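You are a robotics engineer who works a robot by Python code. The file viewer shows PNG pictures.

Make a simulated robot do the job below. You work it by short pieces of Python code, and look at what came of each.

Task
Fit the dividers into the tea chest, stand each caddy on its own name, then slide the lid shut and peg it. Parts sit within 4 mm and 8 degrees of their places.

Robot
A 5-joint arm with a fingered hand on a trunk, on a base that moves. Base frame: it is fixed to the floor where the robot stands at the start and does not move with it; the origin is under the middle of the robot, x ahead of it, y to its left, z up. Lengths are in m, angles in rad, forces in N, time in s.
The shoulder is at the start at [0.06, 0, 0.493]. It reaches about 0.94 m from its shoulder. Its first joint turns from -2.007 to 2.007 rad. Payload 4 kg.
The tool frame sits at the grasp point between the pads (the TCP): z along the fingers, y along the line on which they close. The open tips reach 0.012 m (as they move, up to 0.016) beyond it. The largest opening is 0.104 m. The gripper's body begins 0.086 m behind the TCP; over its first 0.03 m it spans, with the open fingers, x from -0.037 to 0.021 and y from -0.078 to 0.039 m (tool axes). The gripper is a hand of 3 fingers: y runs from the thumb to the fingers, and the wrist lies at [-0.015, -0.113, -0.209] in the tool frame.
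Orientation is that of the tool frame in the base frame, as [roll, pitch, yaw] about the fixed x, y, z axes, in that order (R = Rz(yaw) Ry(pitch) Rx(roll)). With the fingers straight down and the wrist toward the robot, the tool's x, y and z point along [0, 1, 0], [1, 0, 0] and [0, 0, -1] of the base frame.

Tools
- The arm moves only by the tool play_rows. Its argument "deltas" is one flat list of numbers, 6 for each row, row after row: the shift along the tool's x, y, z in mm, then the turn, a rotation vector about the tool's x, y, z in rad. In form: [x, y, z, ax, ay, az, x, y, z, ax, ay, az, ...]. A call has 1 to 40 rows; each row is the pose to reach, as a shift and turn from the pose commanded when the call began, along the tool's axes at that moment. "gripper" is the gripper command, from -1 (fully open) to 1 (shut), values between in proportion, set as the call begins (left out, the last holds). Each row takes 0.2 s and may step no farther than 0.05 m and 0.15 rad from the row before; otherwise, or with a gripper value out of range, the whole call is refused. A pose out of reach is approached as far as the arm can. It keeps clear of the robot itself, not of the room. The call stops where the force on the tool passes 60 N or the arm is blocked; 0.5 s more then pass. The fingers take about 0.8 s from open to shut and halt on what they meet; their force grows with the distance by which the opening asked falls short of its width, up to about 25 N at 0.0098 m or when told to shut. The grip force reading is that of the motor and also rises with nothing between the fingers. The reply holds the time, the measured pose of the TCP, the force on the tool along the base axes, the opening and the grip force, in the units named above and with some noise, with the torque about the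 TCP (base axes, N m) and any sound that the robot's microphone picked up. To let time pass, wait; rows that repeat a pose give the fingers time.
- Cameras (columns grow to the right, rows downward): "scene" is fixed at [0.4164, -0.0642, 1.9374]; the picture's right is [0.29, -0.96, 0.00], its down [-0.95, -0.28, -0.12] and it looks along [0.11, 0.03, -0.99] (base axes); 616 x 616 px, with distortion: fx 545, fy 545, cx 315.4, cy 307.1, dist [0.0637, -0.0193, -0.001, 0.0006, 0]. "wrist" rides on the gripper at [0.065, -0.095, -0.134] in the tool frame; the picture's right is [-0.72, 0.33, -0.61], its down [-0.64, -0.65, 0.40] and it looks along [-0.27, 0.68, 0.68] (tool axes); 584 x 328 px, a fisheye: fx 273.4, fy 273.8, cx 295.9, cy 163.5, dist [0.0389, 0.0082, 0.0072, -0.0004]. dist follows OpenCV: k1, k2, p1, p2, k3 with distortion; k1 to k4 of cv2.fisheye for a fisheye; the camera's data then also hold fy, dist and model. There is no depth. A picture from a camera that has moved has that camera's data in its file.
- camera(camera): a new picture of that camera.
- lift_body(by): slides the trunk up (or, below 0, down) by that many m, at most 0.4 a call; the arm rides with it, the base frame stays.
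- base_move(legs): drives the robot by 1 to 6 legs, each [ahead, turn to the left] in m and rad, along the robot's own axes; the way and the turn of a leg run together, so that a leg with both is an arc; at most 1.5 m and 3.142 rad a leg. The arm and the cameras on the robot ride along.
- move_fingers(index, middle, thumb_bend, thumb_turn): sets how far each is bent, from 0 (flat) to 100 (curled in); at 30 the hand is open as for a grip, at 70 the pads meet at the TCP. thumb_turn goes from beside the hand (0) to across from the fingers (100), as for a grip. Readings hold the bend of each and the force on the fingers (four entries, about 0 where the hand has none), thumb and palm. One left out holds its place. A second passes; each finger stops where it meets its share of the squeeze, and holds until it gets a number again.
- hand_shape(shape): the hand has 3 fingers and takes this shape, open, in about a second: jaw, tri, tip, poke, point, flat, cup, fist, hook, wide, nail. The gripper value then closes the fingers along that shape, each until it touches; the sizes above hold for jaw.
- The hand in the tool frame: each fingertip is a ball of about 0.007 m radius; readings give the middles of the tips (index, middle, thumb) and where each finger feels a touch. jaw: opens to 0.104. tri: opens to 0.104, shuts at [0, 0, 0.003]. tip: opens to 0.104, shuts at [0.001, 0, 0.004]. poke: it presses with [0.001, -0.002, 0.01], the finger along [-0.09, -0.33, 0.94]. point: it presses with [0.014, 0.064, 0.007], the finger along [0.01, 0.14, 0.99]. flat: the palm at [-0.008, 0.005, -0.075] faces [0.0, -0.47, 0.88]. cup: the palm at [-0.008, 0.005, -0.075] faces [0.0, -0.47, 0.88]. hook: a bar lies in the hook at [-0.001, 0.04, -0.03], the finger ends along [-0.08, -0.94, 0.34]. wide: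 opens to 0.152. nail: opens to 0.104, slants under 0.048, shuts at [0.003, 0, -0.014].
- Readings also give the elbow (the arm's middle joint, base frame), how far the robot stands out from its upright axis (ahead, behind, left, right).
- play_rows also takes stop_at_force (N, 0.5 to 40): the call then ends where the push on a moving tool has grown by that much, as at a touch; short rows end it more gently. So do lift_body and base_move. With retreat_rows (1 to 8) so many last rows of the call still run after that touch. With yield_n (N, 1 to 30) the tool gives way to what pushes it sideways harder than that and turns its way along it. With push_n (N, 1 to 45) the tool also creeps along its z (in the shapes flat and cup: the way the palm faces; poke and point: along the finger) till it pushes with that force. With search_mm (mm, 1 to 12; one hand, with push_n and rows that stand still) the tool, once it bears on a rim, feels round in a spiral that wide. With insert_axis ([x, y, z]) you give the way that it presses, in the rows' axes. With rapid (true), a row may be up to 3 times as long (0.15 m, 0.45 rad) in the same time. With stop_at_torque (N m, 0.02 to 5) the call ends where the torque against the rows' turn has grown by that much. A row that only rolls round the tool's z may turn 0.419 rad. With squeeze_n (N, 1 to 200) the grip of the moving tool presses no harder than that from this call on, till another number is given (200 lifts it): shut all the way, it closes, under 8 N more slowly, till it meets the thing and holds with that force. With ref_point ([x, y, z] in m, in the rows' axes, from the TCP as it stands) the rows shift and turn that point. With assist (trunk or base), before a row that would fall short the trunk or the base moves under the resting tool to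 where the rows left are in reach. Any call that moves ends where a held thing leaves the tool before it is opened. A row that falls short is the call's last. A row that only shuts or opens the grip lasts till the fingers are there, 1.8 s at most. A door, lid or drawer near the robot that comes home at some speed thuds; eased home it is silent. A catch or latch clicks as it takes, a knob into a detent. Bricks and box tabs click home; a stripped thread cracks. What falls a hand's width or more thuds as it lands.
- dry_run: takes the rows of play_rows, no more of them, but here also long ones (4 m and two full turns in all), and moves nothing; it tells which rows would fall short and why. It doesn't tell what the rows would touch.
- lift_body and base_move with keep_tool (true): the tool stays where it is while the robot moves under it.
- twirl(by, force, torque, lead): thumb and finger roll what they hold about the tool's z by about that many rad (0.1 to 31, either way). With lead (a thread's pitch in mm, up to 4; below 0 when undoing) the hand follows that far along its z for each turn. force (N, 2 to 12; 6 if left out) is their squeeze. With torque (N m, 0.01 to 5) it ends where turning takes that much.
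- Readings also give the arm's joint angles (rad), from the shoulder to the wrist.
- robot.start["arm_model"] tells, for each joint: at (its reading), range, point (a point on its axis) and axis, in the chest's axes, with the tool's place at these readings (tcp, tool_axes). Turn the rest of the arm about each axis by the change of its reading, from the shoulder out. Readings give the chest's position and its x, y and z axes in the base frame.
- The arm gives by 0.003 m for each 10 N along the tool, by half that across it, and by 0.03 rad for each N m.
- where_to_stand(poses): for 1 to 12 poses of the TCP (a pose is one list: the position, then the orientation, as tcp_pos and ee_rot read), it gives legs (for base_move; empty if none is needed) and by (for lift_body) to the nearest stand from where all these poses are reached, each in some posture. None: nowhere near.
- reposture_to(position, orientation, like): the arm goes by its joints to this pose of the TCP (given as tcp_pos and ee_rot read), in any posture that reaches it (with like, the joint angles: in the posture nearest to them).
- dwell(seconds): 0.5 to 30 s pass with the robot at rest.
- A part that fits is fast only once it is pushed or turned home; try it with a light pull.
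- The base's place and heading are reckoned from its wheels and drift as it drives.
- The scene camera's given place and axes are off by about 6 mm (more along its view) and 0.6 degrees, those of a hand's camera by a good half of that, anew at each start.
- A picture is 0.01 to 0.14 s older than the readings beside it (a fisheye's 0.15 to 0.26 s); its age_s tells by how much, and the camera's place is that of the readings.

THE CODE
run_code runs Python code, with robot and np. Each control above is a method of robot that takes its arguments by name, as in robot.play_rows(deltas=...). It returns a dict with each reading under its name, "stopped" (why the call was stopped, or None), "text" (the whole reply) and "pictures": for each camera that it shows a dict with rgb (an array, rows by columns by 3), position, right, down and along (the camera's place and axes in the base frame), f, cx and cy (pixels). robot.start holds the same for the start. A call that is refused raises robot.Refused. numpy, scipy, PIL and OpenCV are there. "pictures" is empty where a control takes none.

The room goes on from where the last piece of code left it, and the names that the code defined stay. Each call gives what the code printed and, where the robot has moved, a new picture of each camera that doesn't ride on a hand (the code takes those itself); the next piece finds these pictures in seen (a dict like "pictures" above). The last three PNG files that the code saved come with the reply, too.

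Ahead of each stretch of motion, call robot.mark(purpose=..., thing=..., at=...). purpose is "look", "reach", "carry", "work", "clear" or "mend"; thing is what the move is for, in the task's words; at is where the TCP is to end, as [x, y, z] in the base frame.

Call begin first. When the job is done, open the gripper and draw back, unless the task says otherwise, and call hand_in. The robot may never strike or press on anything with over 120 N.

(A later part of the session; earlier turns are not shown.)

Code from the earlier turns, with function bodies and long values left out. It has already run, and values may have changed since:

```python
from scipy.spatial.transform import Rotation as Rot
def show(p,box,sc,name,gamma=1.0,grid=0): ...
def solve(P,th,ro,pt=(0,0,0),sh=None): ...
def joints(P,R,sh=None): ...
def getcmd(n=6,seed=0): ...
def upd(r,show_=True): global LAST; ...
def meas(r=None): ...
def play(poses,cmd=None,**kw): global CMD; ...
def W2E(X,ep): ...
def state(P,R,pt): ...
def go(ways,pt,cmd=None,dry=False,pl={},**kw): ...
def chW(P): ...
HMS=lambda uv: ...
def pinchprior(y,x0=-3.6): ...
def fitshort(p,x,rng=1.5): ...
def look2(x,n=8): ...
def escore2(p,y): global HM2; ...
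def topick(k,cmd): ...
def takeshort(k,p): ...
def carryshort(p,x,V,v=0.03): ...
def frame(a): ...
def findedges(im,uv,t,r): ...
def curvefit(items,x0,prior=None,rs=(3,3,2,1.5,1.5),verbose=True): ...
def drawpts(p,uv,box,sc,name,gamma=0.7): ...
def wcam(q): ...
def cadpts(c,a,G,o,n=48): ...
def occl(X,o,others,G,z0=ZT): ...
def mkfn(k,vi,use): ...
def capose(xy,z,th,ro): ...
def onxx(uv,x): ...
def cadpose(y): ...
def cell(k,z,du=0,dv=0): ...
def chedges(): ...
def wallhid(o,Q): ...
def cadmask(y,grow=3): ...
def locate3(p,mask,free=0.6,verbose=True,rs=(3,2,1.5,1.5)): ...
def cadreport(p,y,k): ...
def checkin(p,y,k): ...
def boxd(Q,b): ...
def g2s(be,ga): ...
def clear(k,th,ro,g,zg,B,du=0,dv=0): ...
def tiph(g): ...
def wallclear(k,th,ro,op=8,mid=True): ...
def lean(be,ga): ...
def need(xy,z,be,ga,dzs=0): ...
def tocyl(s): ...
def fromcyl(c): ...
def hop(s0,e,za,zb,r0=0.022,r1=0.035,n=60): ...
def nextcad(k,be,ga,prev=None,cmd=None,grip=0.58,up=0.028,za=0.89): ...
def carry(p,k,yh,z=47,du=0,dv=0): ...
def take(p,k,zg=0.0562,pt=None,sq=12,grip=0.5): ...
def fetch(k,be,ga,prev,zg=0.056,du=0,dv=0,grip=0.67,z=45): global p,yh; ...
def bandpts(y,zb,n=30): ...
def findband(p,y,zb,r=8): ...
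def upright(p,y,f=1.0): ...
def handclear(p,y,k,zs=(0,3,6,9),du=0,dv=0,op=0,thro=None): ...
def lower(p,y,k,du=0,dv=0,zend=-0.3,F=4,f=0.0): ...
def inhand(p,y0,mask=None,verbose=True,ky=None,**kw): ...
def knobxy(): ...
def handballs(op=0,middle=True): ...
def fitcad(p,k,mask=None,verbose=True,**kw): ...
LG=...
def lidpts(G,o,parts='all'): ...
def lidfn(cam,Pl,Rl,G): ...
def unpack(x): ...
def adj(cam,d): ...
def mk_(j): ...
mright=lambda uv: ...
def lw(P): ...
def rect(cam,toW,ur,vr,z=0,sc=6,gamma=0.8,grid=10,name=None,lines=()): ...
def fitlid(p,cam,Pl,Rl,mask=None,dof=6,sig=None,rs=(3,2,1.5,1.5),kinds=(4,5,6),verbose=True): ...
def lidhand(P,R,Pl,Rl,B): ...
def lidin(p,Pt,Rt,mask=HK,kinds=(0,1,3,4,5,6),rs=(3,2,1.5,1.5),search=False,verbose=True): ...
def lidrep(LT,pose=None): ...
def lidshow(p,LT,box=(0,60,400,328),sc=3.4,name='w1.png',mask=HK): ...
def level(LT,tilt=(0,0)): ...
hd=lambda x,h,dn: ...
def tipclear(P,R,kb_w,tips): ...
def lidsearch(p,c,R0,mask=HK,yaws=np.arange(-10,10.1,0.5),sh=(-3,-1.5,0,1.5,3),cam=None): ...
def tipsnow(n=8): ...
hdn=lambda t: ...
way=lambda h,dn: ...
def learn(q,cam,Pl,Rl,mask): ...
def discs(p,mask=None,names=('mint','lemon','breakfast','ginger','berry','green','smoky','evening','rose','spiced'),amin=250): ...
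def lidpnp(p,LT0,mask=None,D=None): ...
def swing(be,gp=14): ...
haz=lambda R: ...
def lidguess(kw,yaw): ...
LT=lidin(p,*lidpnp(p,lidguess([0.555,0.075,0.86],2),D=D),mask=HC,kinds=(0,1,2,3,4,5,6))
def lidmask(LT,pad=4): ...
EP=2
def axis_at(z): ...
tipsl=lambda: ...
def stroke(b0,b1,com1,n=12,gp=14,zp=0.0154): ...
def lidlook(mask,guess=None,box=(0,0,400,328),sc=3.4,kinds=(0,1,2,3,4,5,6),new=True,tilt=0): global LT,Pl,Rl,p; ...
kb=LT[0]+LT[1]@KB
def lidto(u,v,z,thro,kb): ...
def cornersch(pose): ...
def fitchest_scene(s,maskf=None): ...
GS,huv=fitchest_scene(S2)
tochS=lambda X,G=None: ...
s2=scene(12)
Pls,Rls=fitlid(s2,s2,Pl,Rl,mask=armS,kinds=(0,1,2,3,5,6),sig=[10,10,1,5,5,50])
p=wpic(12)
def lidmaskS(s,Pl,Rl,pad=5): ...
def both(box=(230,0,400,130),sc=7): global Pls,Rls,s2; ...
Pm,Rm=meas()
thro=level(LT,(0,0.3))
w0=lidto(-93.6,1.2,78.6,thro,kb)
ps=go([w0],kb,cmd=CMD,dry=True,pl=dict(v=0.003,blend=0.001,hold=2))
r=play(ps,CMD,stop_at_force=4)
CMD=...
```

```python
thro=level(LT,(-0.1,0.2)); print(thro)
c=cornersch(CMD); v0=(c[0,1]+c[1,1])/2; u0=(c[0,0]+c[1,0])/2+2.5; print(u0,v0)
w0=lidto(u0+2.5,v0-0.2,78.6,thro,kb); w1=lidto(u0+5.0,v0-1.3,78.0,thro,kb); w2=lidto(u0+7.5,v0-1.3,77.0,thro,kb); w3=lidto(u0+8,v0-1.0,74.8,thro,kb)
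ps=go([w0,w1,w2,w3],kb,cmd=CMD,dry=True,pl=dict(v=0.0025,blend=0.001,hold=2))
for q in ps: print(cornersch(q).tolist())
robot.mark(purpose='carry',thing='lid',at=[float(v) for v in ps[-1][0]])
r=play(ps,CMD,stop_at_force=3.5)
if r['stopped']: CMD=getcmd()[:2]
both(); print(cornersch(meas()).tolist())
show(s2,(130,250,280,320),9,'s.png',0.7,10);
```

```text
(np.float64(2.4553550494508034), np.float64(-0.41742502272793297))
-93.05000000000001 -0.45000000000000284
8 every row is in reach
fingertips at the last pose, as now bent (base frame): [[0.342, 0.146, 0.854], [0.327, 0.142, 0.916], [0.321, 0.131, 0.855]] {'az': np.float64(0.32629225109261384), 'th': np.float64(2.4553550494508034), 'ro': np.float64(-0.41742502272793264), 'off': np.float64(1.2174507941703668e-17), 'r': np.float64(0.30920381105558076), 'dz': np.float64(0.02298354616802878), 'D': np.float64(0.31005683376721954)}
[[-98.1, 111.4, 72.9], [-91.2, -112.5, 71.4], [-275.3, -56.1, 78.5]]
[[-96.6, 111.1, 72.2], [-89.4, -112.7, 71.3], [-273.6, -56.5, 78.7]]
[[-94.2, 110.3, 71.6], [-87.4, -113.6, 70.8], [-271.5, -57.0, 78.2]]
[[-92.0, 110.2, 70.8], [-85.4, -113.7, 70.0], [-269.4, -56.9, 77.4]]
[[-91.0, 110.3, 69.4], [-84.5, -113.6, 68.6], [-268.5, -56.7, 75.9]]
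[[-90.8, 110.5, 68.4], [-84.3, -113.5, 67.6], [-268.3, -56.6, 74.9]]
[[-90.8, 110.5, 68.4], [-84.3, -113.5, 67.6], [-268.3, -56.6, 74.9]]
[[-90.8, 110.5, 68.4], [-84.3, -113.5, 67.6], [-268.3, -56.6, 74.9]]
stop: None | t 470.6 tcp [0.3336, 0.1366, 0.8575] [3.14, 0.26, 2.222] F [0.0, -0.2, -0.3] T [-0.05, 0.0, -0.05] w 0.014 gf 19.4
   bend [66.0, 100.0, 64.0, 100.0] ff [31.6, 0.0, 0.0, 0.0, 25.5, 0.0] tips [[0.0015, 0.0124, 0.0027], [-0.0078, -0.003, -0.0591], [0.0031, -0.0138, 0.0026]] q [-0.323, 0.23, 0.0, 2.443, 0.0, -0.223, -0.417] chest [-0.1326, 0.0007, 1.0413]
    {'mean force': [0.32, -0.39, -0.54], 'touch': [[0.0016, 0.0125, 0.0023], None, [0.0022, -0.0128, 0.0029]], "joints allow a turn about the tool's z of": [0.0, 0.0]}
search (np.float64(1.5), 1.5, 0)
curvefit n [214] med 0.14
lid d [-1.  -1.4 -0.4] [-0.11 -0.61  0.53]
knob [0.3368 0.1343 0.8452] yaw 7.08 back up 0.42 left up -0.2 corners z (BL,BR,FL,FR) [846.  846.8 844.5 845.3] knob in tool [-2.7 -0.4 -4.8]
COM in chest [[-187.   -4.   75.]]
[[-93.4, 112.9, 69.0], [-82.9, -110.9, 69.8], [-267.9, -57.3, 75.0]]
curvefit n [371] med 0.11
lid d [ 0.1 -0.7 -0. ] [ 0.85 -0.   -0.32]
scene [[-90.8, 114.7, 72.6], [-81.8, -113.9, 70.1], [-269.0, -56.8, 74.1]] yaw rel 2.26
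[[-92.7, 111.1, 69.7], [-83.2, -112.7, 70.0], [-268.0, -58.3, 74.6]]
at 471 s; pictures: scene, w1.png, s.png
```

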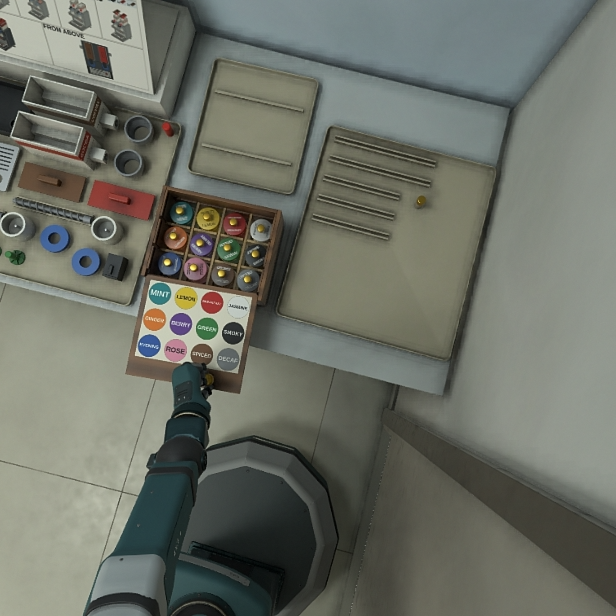

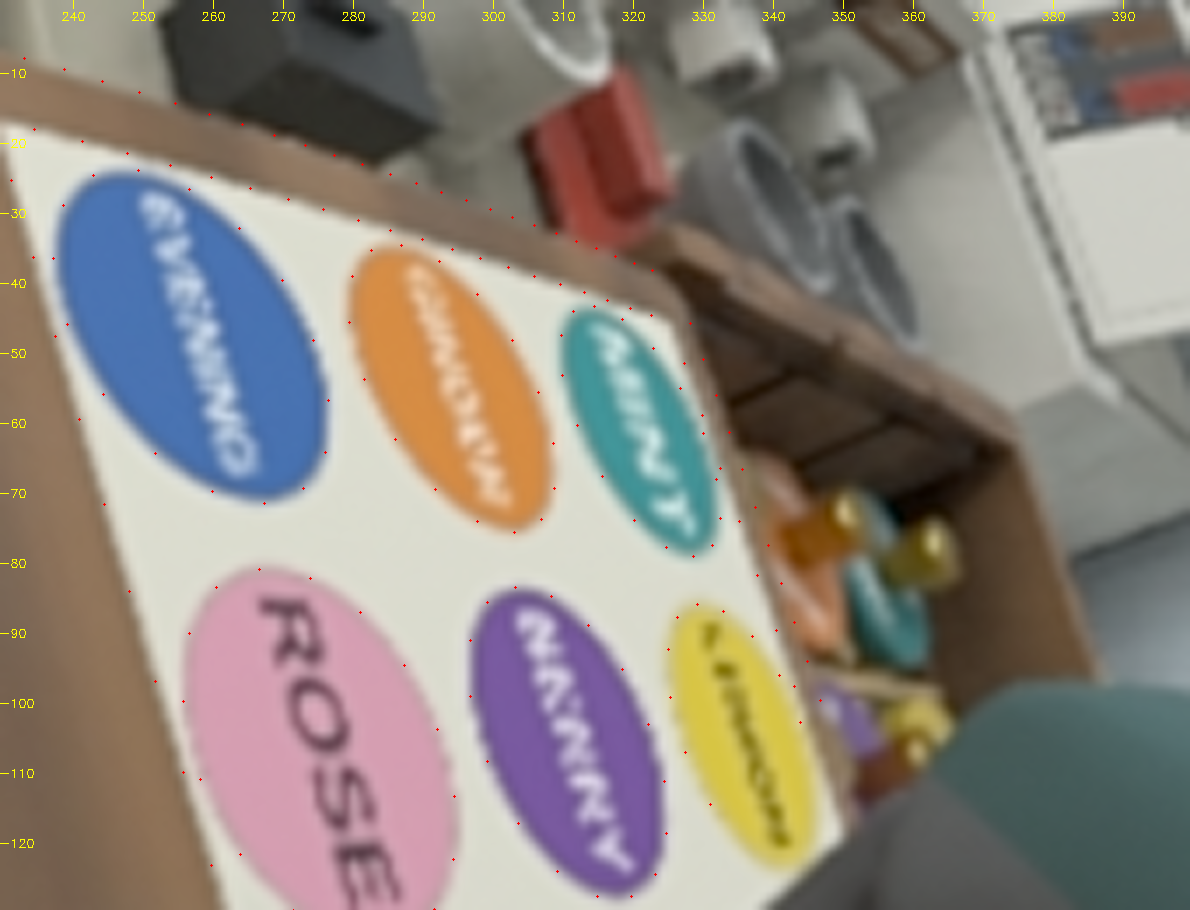

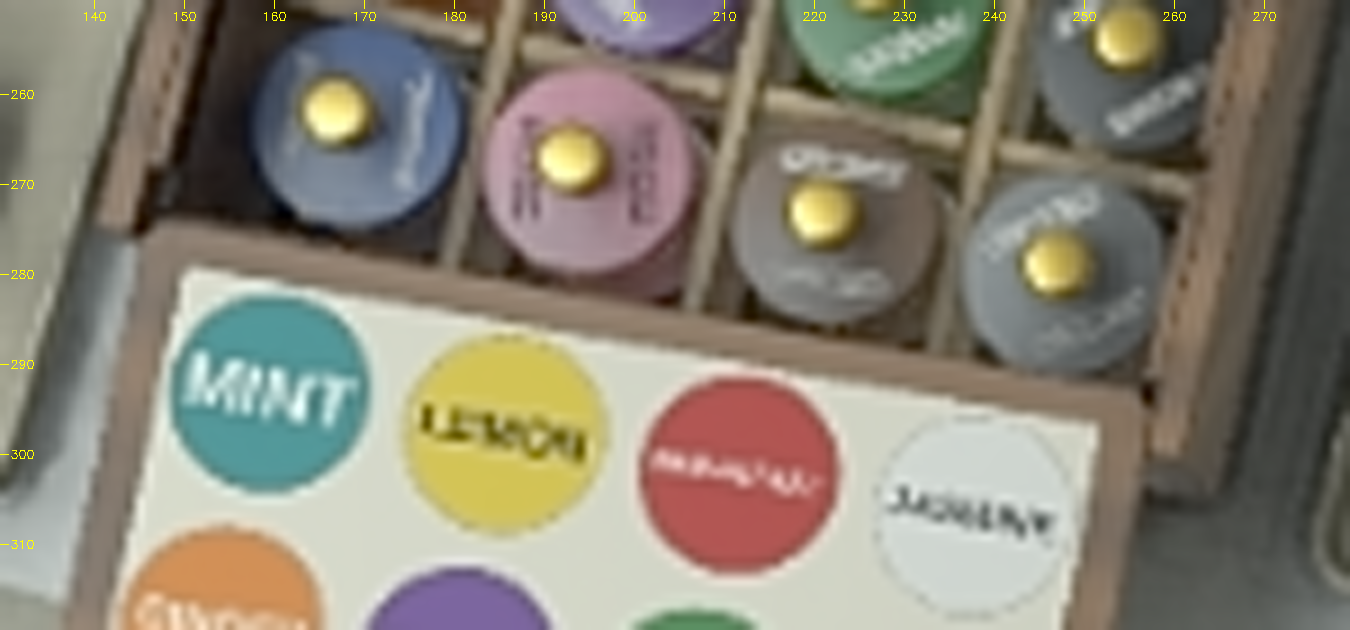

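```python
thro=level(LT,(0.0,0.1)); print(thro)
def kto(u,v,z,thro):  # state that puts the knob's foot (fit frame) at chest coords
    X=W2E(chW([(u,v,z)])[0],EP); pe=LT[0]+LT[1]@np.array([LG['uk'],LG['vk'],0])/1000; P,R,_=solve(X,*thro,pe); return state(P,R,kb)
ps=go([kto(-266.5,-58.3,76.0,thro),kto(-256,-58.0,76.2,thro),kto(-232,-54.5,76.2,thro)],kb,cmd=CMD,dry=True,pl=dict(v=0.005,blend=0.002,hold=2))
for q in ps: print(cornersch(q).tolist())
robot.mark(purpose='work',thing='lid',at=[float(v) for v in ps[-1][0]])
r=play(ps,CMD,stop_at_force=3.5)
if r['stopped']: CMD=getcmd()[:2]
both(); print(cornersch(meas()).tolist())
show(s2,(130,230,280,320),9,'s.png',0.7,10);
```

```text
(np.float64(2.461511769253123), np.float64(-0.4068665135457563))
13 every row is in reach
fingertips at the last pose, as now bent (base frame): [[0.378, 0.151, 0.856], [0.363, 0.147, 0.918], [0.356, 0.137, 0.856]] {'az': np.float64(0.3119012941288518), 'th': np.float64(2.461511769253123), 'ro': np.float64(-0.40686651354575654), 'off': np.float64(-1.4777593195936103e-17), 'r': np.float64(0.3461421508329652), 'dz': np.float64(0.024908814739052598), 'D': np.float64(0.34703722802456755)}
[[-90.7, 110.8, 69.3], [-82.1, -113.1, 69.3], [-266.6, -57.9, 75.7]]
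[[-87.4, 109.6, 69.5], [-79.9, -114.3, 69.1], [-264.1, -58.2, 76.0]]
[[-83.7, 109.4, 69.6], [-76.6, -114.5, 69.2], [-260.8, -58.1, 76.1]]
[[-79.4, 109.2, 69.7], [-72.7, -114.7, 69.3], [-256.7, -58.0, 76.2]]
[[-74.8, 109.5, 69.7], [-68.4, -114.4, 69.3], [-252.4, -57.5, 76.2]]
[[-70.1, 110.0, 69.7], [-64.0, -113.9, 69.3], [-247.9, -56.8, 76.2]]
[[-65.6, 110.4, 69.7], [-59.6, -113.5, 69.3], [-243.5, -56.2, 76.2]]
[[-61.5, 110.9, 69.7], [-55.7, -113.0, 69.3], [-239.5, -55.6, 76.2]]
[[-58.0, 111.2, 69.7], [-52.4, -112.7, 69.3], [-236.2, -55.1, 76.2]]
[[-55.4, 111.5, 69.7], [-49.9, -112.4, 69.3], [-233.6, -54.7, 76.2]]
[[-53.7, 111.7, 69.7], [-48.3, -112.2, 69.3], [-232.0, -54.5, 76.2]]
[[-53.7, 111.7, 69.7], [-48.3, -112.2, 69.3], [-232.0, -54.5, 76.2]]
[[-53.7, 111.7, 69.7], [-48.3, -112.2, 69.3], [-232.0, -54.5, 76.2]]
stop: None | t 474.1 tcp [0.3692, 0.1432, 0.8602] [-3.133, 0.256, 2.207] F [-0.3, -1.1, -0.5] T [-0.06, 0.0, -0.06] w 0.013 gf 20.1
   bend [66.0, 100.0, 65.0, 100.0] ff [29.7, 0.0, 0.0, 0.0, 23.5, 0.0] tips [[0.0015, 0.0124, 0.0027], [-0.0078, -0.003, -0.0591], [0.0031, -0.0138, 0.0026]] q [-0.309, 0.298, 0.0, 2.318, 0.0, -0.154, -0.414] chest [-0.1326, 0.0006, 1.0413]
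    {'mean force': [-0.62, -0.61, -0.94], 'touch': [[0.002, 0.0123, 0.0031], None, [0.0024, -0.0133, 0.0032]], "joints allow a turn about the tool's z of": [0.0, 0.0]}
search (np.float64(0.0), -1.5, 1.5)
curvefit n [218] med 0.15
lid d [-1.   0.9  0.2] [-0.32  0.22 -0.73]
knob [0.3729 0.1396 0.8462] yaw 6.57 back up 0.0 left up 0.36 corners z (BL,BR,FL,FR) [847.3 845.8 847.3 845.8] knob in tool [-3.2 -0.2 -4.5]
COM in chest [[-150.   -2.   76.]]
[[-55.6, 113.9, 70.2], [-47.1, -109.9, 68.9], [-231.5, -54.7, 76.0]]
curvefit n [371] med 0.14
lid d [ 0.  -1.1  0.1] [ 0.01  0.   -0.09]
scene [[-53.6, 115.5, 72.2], [-45.6, -113.2, 70.7], [-232.5, -55.1, 76.1]] yaw rel 1.99
[[-55.8, 114.0, 70.8], [-47.2, -109.8, 70.4], [-231.7, -54.7, 77.2]]
at 474 s; pictures: scene, w1.png, s.png
```

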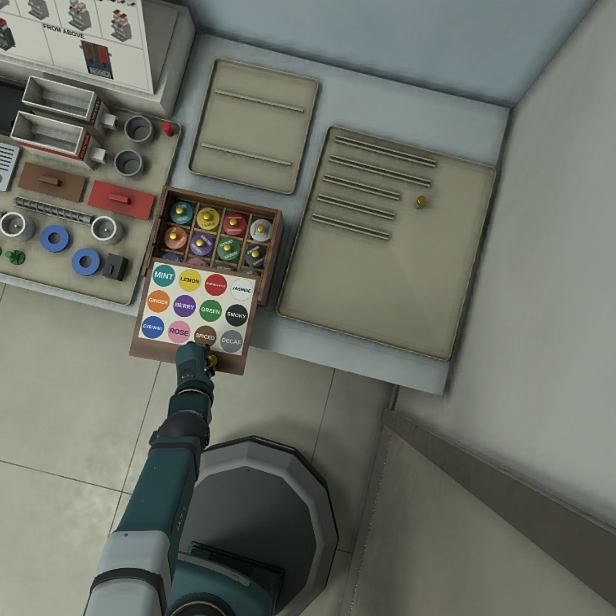

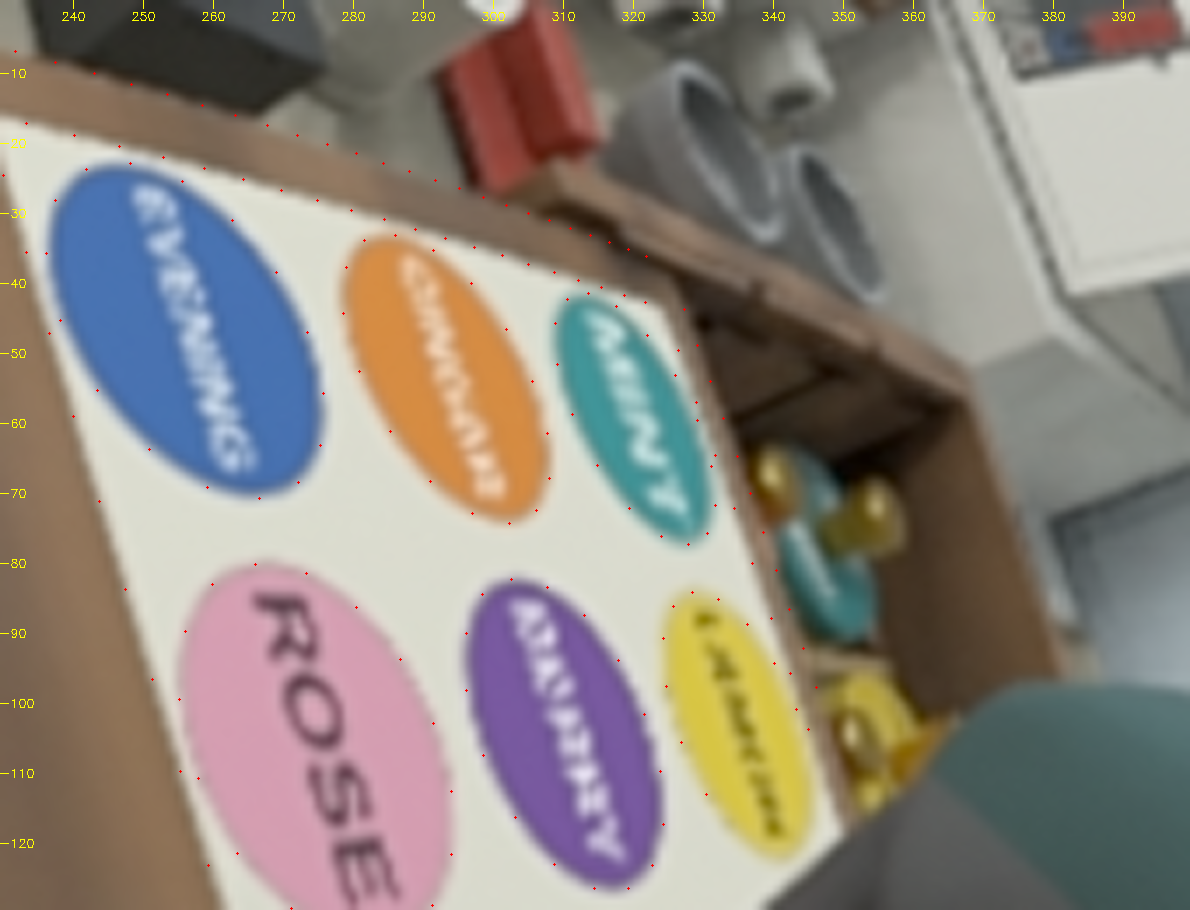

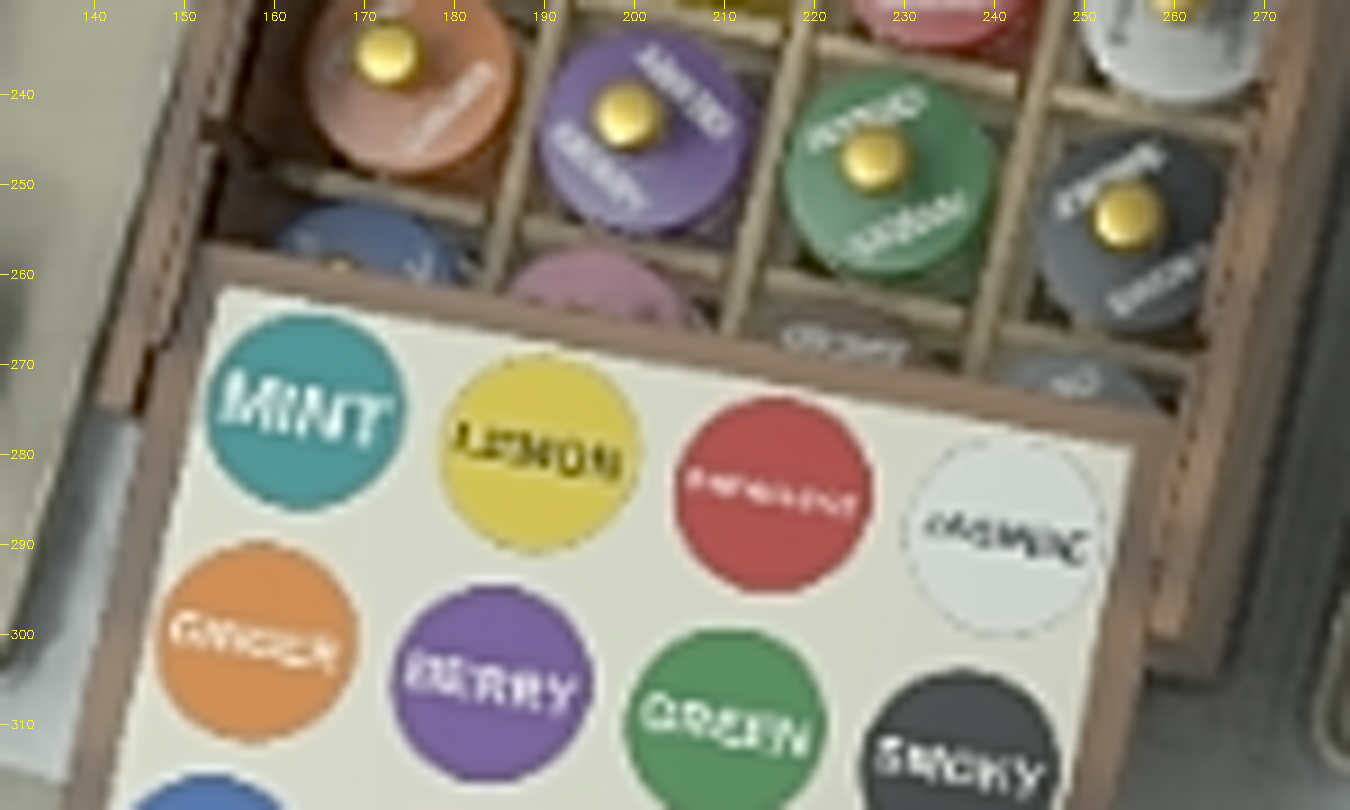

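```python
thro=(thro[0],thro[1])
ps=go([kto(-200,-51.8,76.5,thro),kto(-160,-50.1,76.7,thro),kto(-102,-49.5,76.8,thro)],kb,cmd=CMD,dry=True,pl=dict(v=0.006,blend=0.01,hold=2,ease=0.7))
print(len(ps))
robot.mark(purpose='work',thing='lid',at=[float(v) for v in ps[-1][0]])
r=play(ps,CMD,stop_at_force=4)
if r['stopped']: CMD=getcmd()[:2]
both(box=(100,0,400,260),sc=4); print(cornersch(meas()).tolist())
show(s2,(130,175,295,320),8,'s.png',0.7,10);
```

```text
28 every row is in reach
fingertips at the last pose, as now bent (base frame): [[0.507, 0.166, 0.857], [0.492, 0.162, 0.918], [0.485, 0.152, 0.857]] {'az': np.float64(0.26967866025824455), 'th': np.float64(2.461511769253123), 'ro': np.float64(-0.4068665135457565), 'off': np.float64(1.1263185327527315e-16), 'r': np.float64(0.47397793171537267), 'dz': np.float64(0.025669148467409197), 'D': np.float64(0.474672502822972)}
28
stop: None | t 480.2 tcp [0.4984, 0.1586, 0.8604] [-3.137, 0.257, 2.168] F [-0.7, -0.6, -0.9] T [0.02, -0.08, -0.02] w 0.0129 gf 19.6
   bend [68.0, 100.0, 65.0, 100.0] ff [31.6, 0.0, 0.1, 0.1, 21.3, 0.1] tips [[0.0026, 0.0112, 0.003], [-0.0078, -0.003, -0.0591], [0.0027, -0.0141, 0.0028]] q [-0.269, 0.56, 0.0, 1.866, 0.0, 0.033, -0.414] chest [-0.1327, 0.0006, 1.0413]
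    {'mean force': [-0.63, -0.69, -0.4], 'touch': [[0.0019, 0.0117, 0.0038], None, [0.0006, -0.0115, 0.0019]], "joints allow a turn about the tool's z of": [0.0, 0.0]}
search (np.float64(0.0), -1.5, 0)
curvefit n [211] med 0.22
lid d [-1.5  0.8  0.8] [ 0.22  0.13 -0.75]
knob [0.5025 0.1527 0.8474] yaw 4.83 back up -0.41 left up 0.28 corners z (BL,BR,FL,FR) [846.9 845.7 848.3 847.2] knob in tool [-5.4 -0.6 -4.3]
COM in chest [[-18.  -1.  77.]]
[[79.6, 111.6, 69.9], [81.3, -112.4, 68.8], [-101.4, -51.6, 77.2]]
curvefit n [331] med 0.11
lid d [0.3 0.9 0.1] [0.   0.   0.24]
scene [[81.5, 115.3, 71.7], [83.8, -113.5, 70.6], [-101.6, -50.8, 77.2]] yaw rel 0.57
[[79.2, 112.6, 70.7], [81.9, -111.3, 70.4], [-101.1, -51.4, 77.8]]
at 480 s; pictures: scene, w1.png, s.png
```

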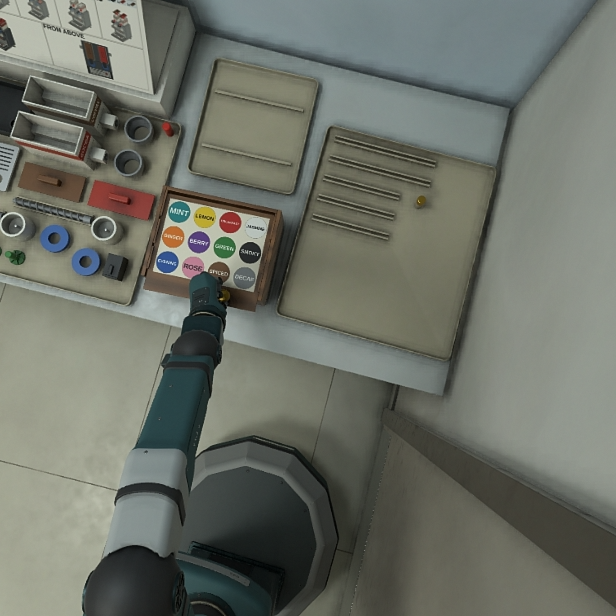

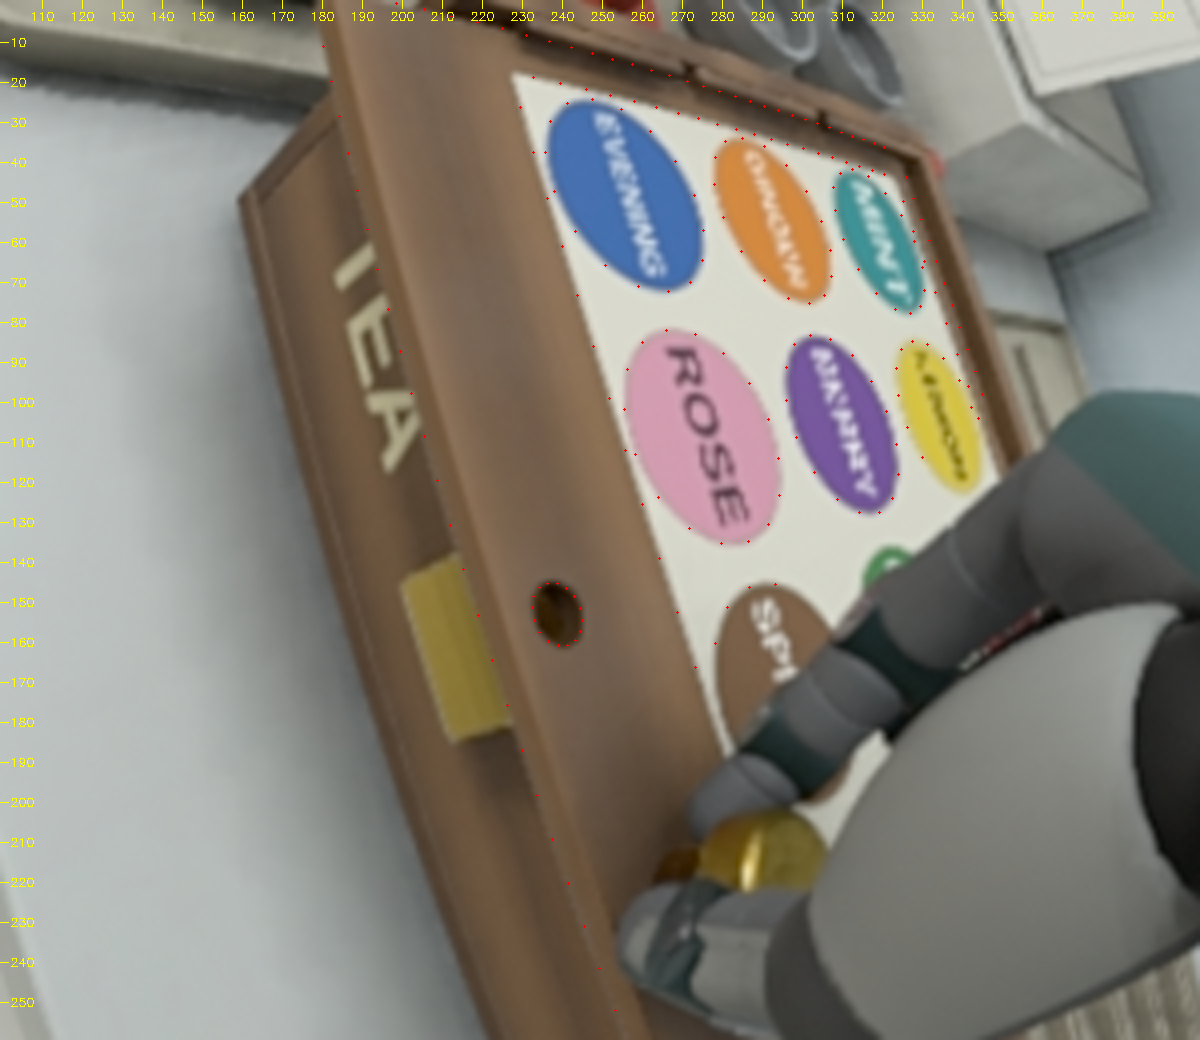

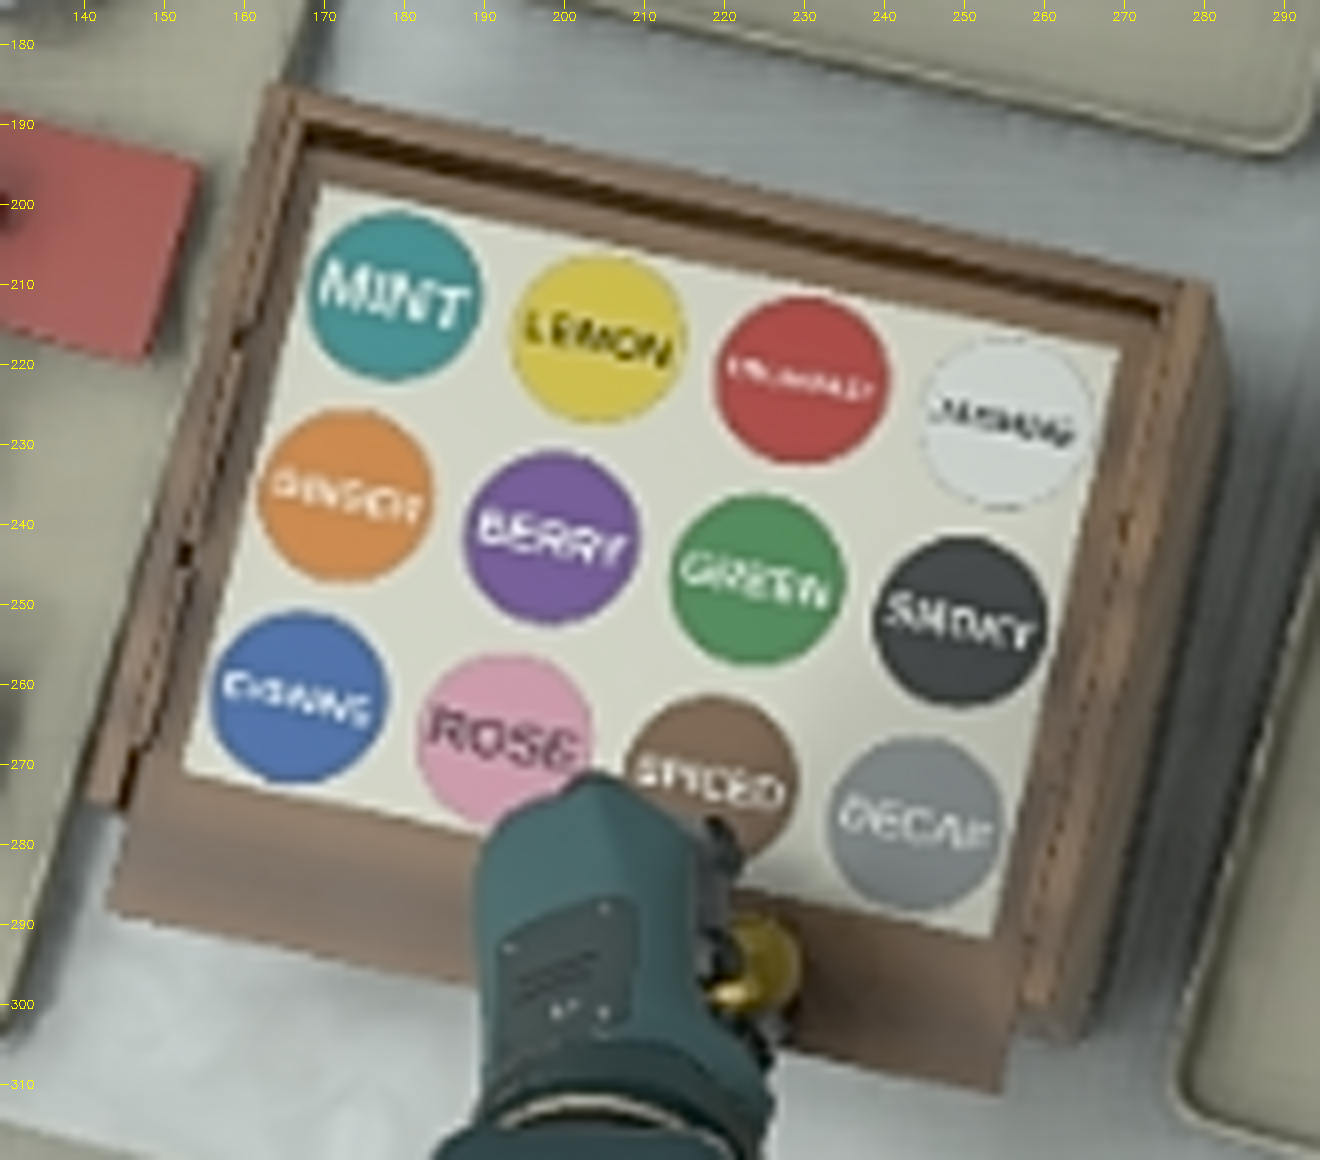

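```python
ps=go([kto(-101.4+5.5,-51.6+1.6,77.2,thro)],kb,cmd=CMD,dry=True,pl=dict(v=0.0015,hold=2,ease=0.7))
robot.mark(purpose='work',thing='lid',at=[float(v) for v in ps[-1][0]])
r=play(ps,CMD,stop_at_force=2.5)
if r['stopped']: CMD=getcmd()[:2]
both(box=(100,0,400,260),sc=4); print(cornersch(meas()).tolist())
G2,uv=fitchest_scene(s2,lidmaskS(s2,Pls,Rls,pad=0)); print(G2,GS)
show(s2,(130,175,295,320),8,'s.png',0.7,10);
```

```text
7 every row is in reach
fingertips at the last pose, as now bent (base frame): [[0.512, 0.167, 0.857], [0.497, 0.164, 0.918], [0.491, 0.153, 0.857]] {'az': np.float64(0.27057904778393993), 'th': np.float64(2.461511769253123), 'ro': np.float64(-0.4068665135457566), 'off': np.float64(1.3479828500196432e-16), 'r': np.float64(0.4797592244570155), 'dz': np.float64(0.025677692883646186), 'D': np.float64(0.48044589431425455)}
stop: stopped in row 6: the force on the tool changed by as much as was asked; the commanded pose now lies on the row's line, as far along as the tool got | t 481.9 tcp [0.5022, 0.1602, 0.859] [-3.139, 0.255, 2.167] F [-0.7, -1.7, 1.1] T [0.11, -0.22, -0.09] w 0.0129 gf 19.7
   bend [69.0, 100.0, 65.0, 100.0] ff [27.7, 0.0, 0.0, 0.1, 20.3, 0.1] tips [[0.0039, 0.0097, 0.0027], [-0.0078, -0.003, -0.0591], [0.0027, -0.0141, 0.0028]] q [-0.271, 0.569, 0.0, 1.848, 0.0, 0.038, -0.412] chest [-0.1328, 0.0004, 1.0413]
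    {'touch': [[0.0036, 0.0097, 0.0067], None, [0.0006, -0.0107, 0.0007]], "joints allow a turn about the tool's z of": [0.0, 0.0], 'stopped in row 6': "the force on the tool changed by as much as was asked; the commanded pose now lies on the row's line, as far along as the tool got"}
search (np.float64(0.0), 0, 0)
curvefit n [199] med 0.24
lid d [-1.2 -0.2  0.1] [0.09 0.03 0.42]
knob [0.5071 0.1537 0.8469] yaw 4.67 back up -0.29 left up 0.17 corners z (BL,BR,FL,FR) [846.5 845.8 847.5 846.8] knob in tool [-5.8 -0.7 -4.4]
COM in chest [[-14.  -1.  76.]]
[[84.8, 111.7, 69.5], [85.9, -112.3, 68.8], [-96.6, -51.0, 76.7]]
curvefit n [332] med 0.17
lid d [-0.6  0.4  3.6] [-0.   -0.01 -0.08]
scene [[86.3, 114.4, 74.8], [86.7, -114.4, 74.2], [-98.1, -50.1, 80.3]] yaw rel 0.1
[[84.4, 112.2, 70.1], [85.4, -111.8, 69.1], [-97.1, -50.5, 76.5]]
curvefit n [119] med 0.17
chest in scene: d mm [1.  0.5] deg 0.06
[0.6006 0.2124 0.7702 0.0778 0.0571] [0.6003 0.2118 0.7702 0.0784 0.0571]
at 482 s; pictures: scene, w1.png, s.png
```

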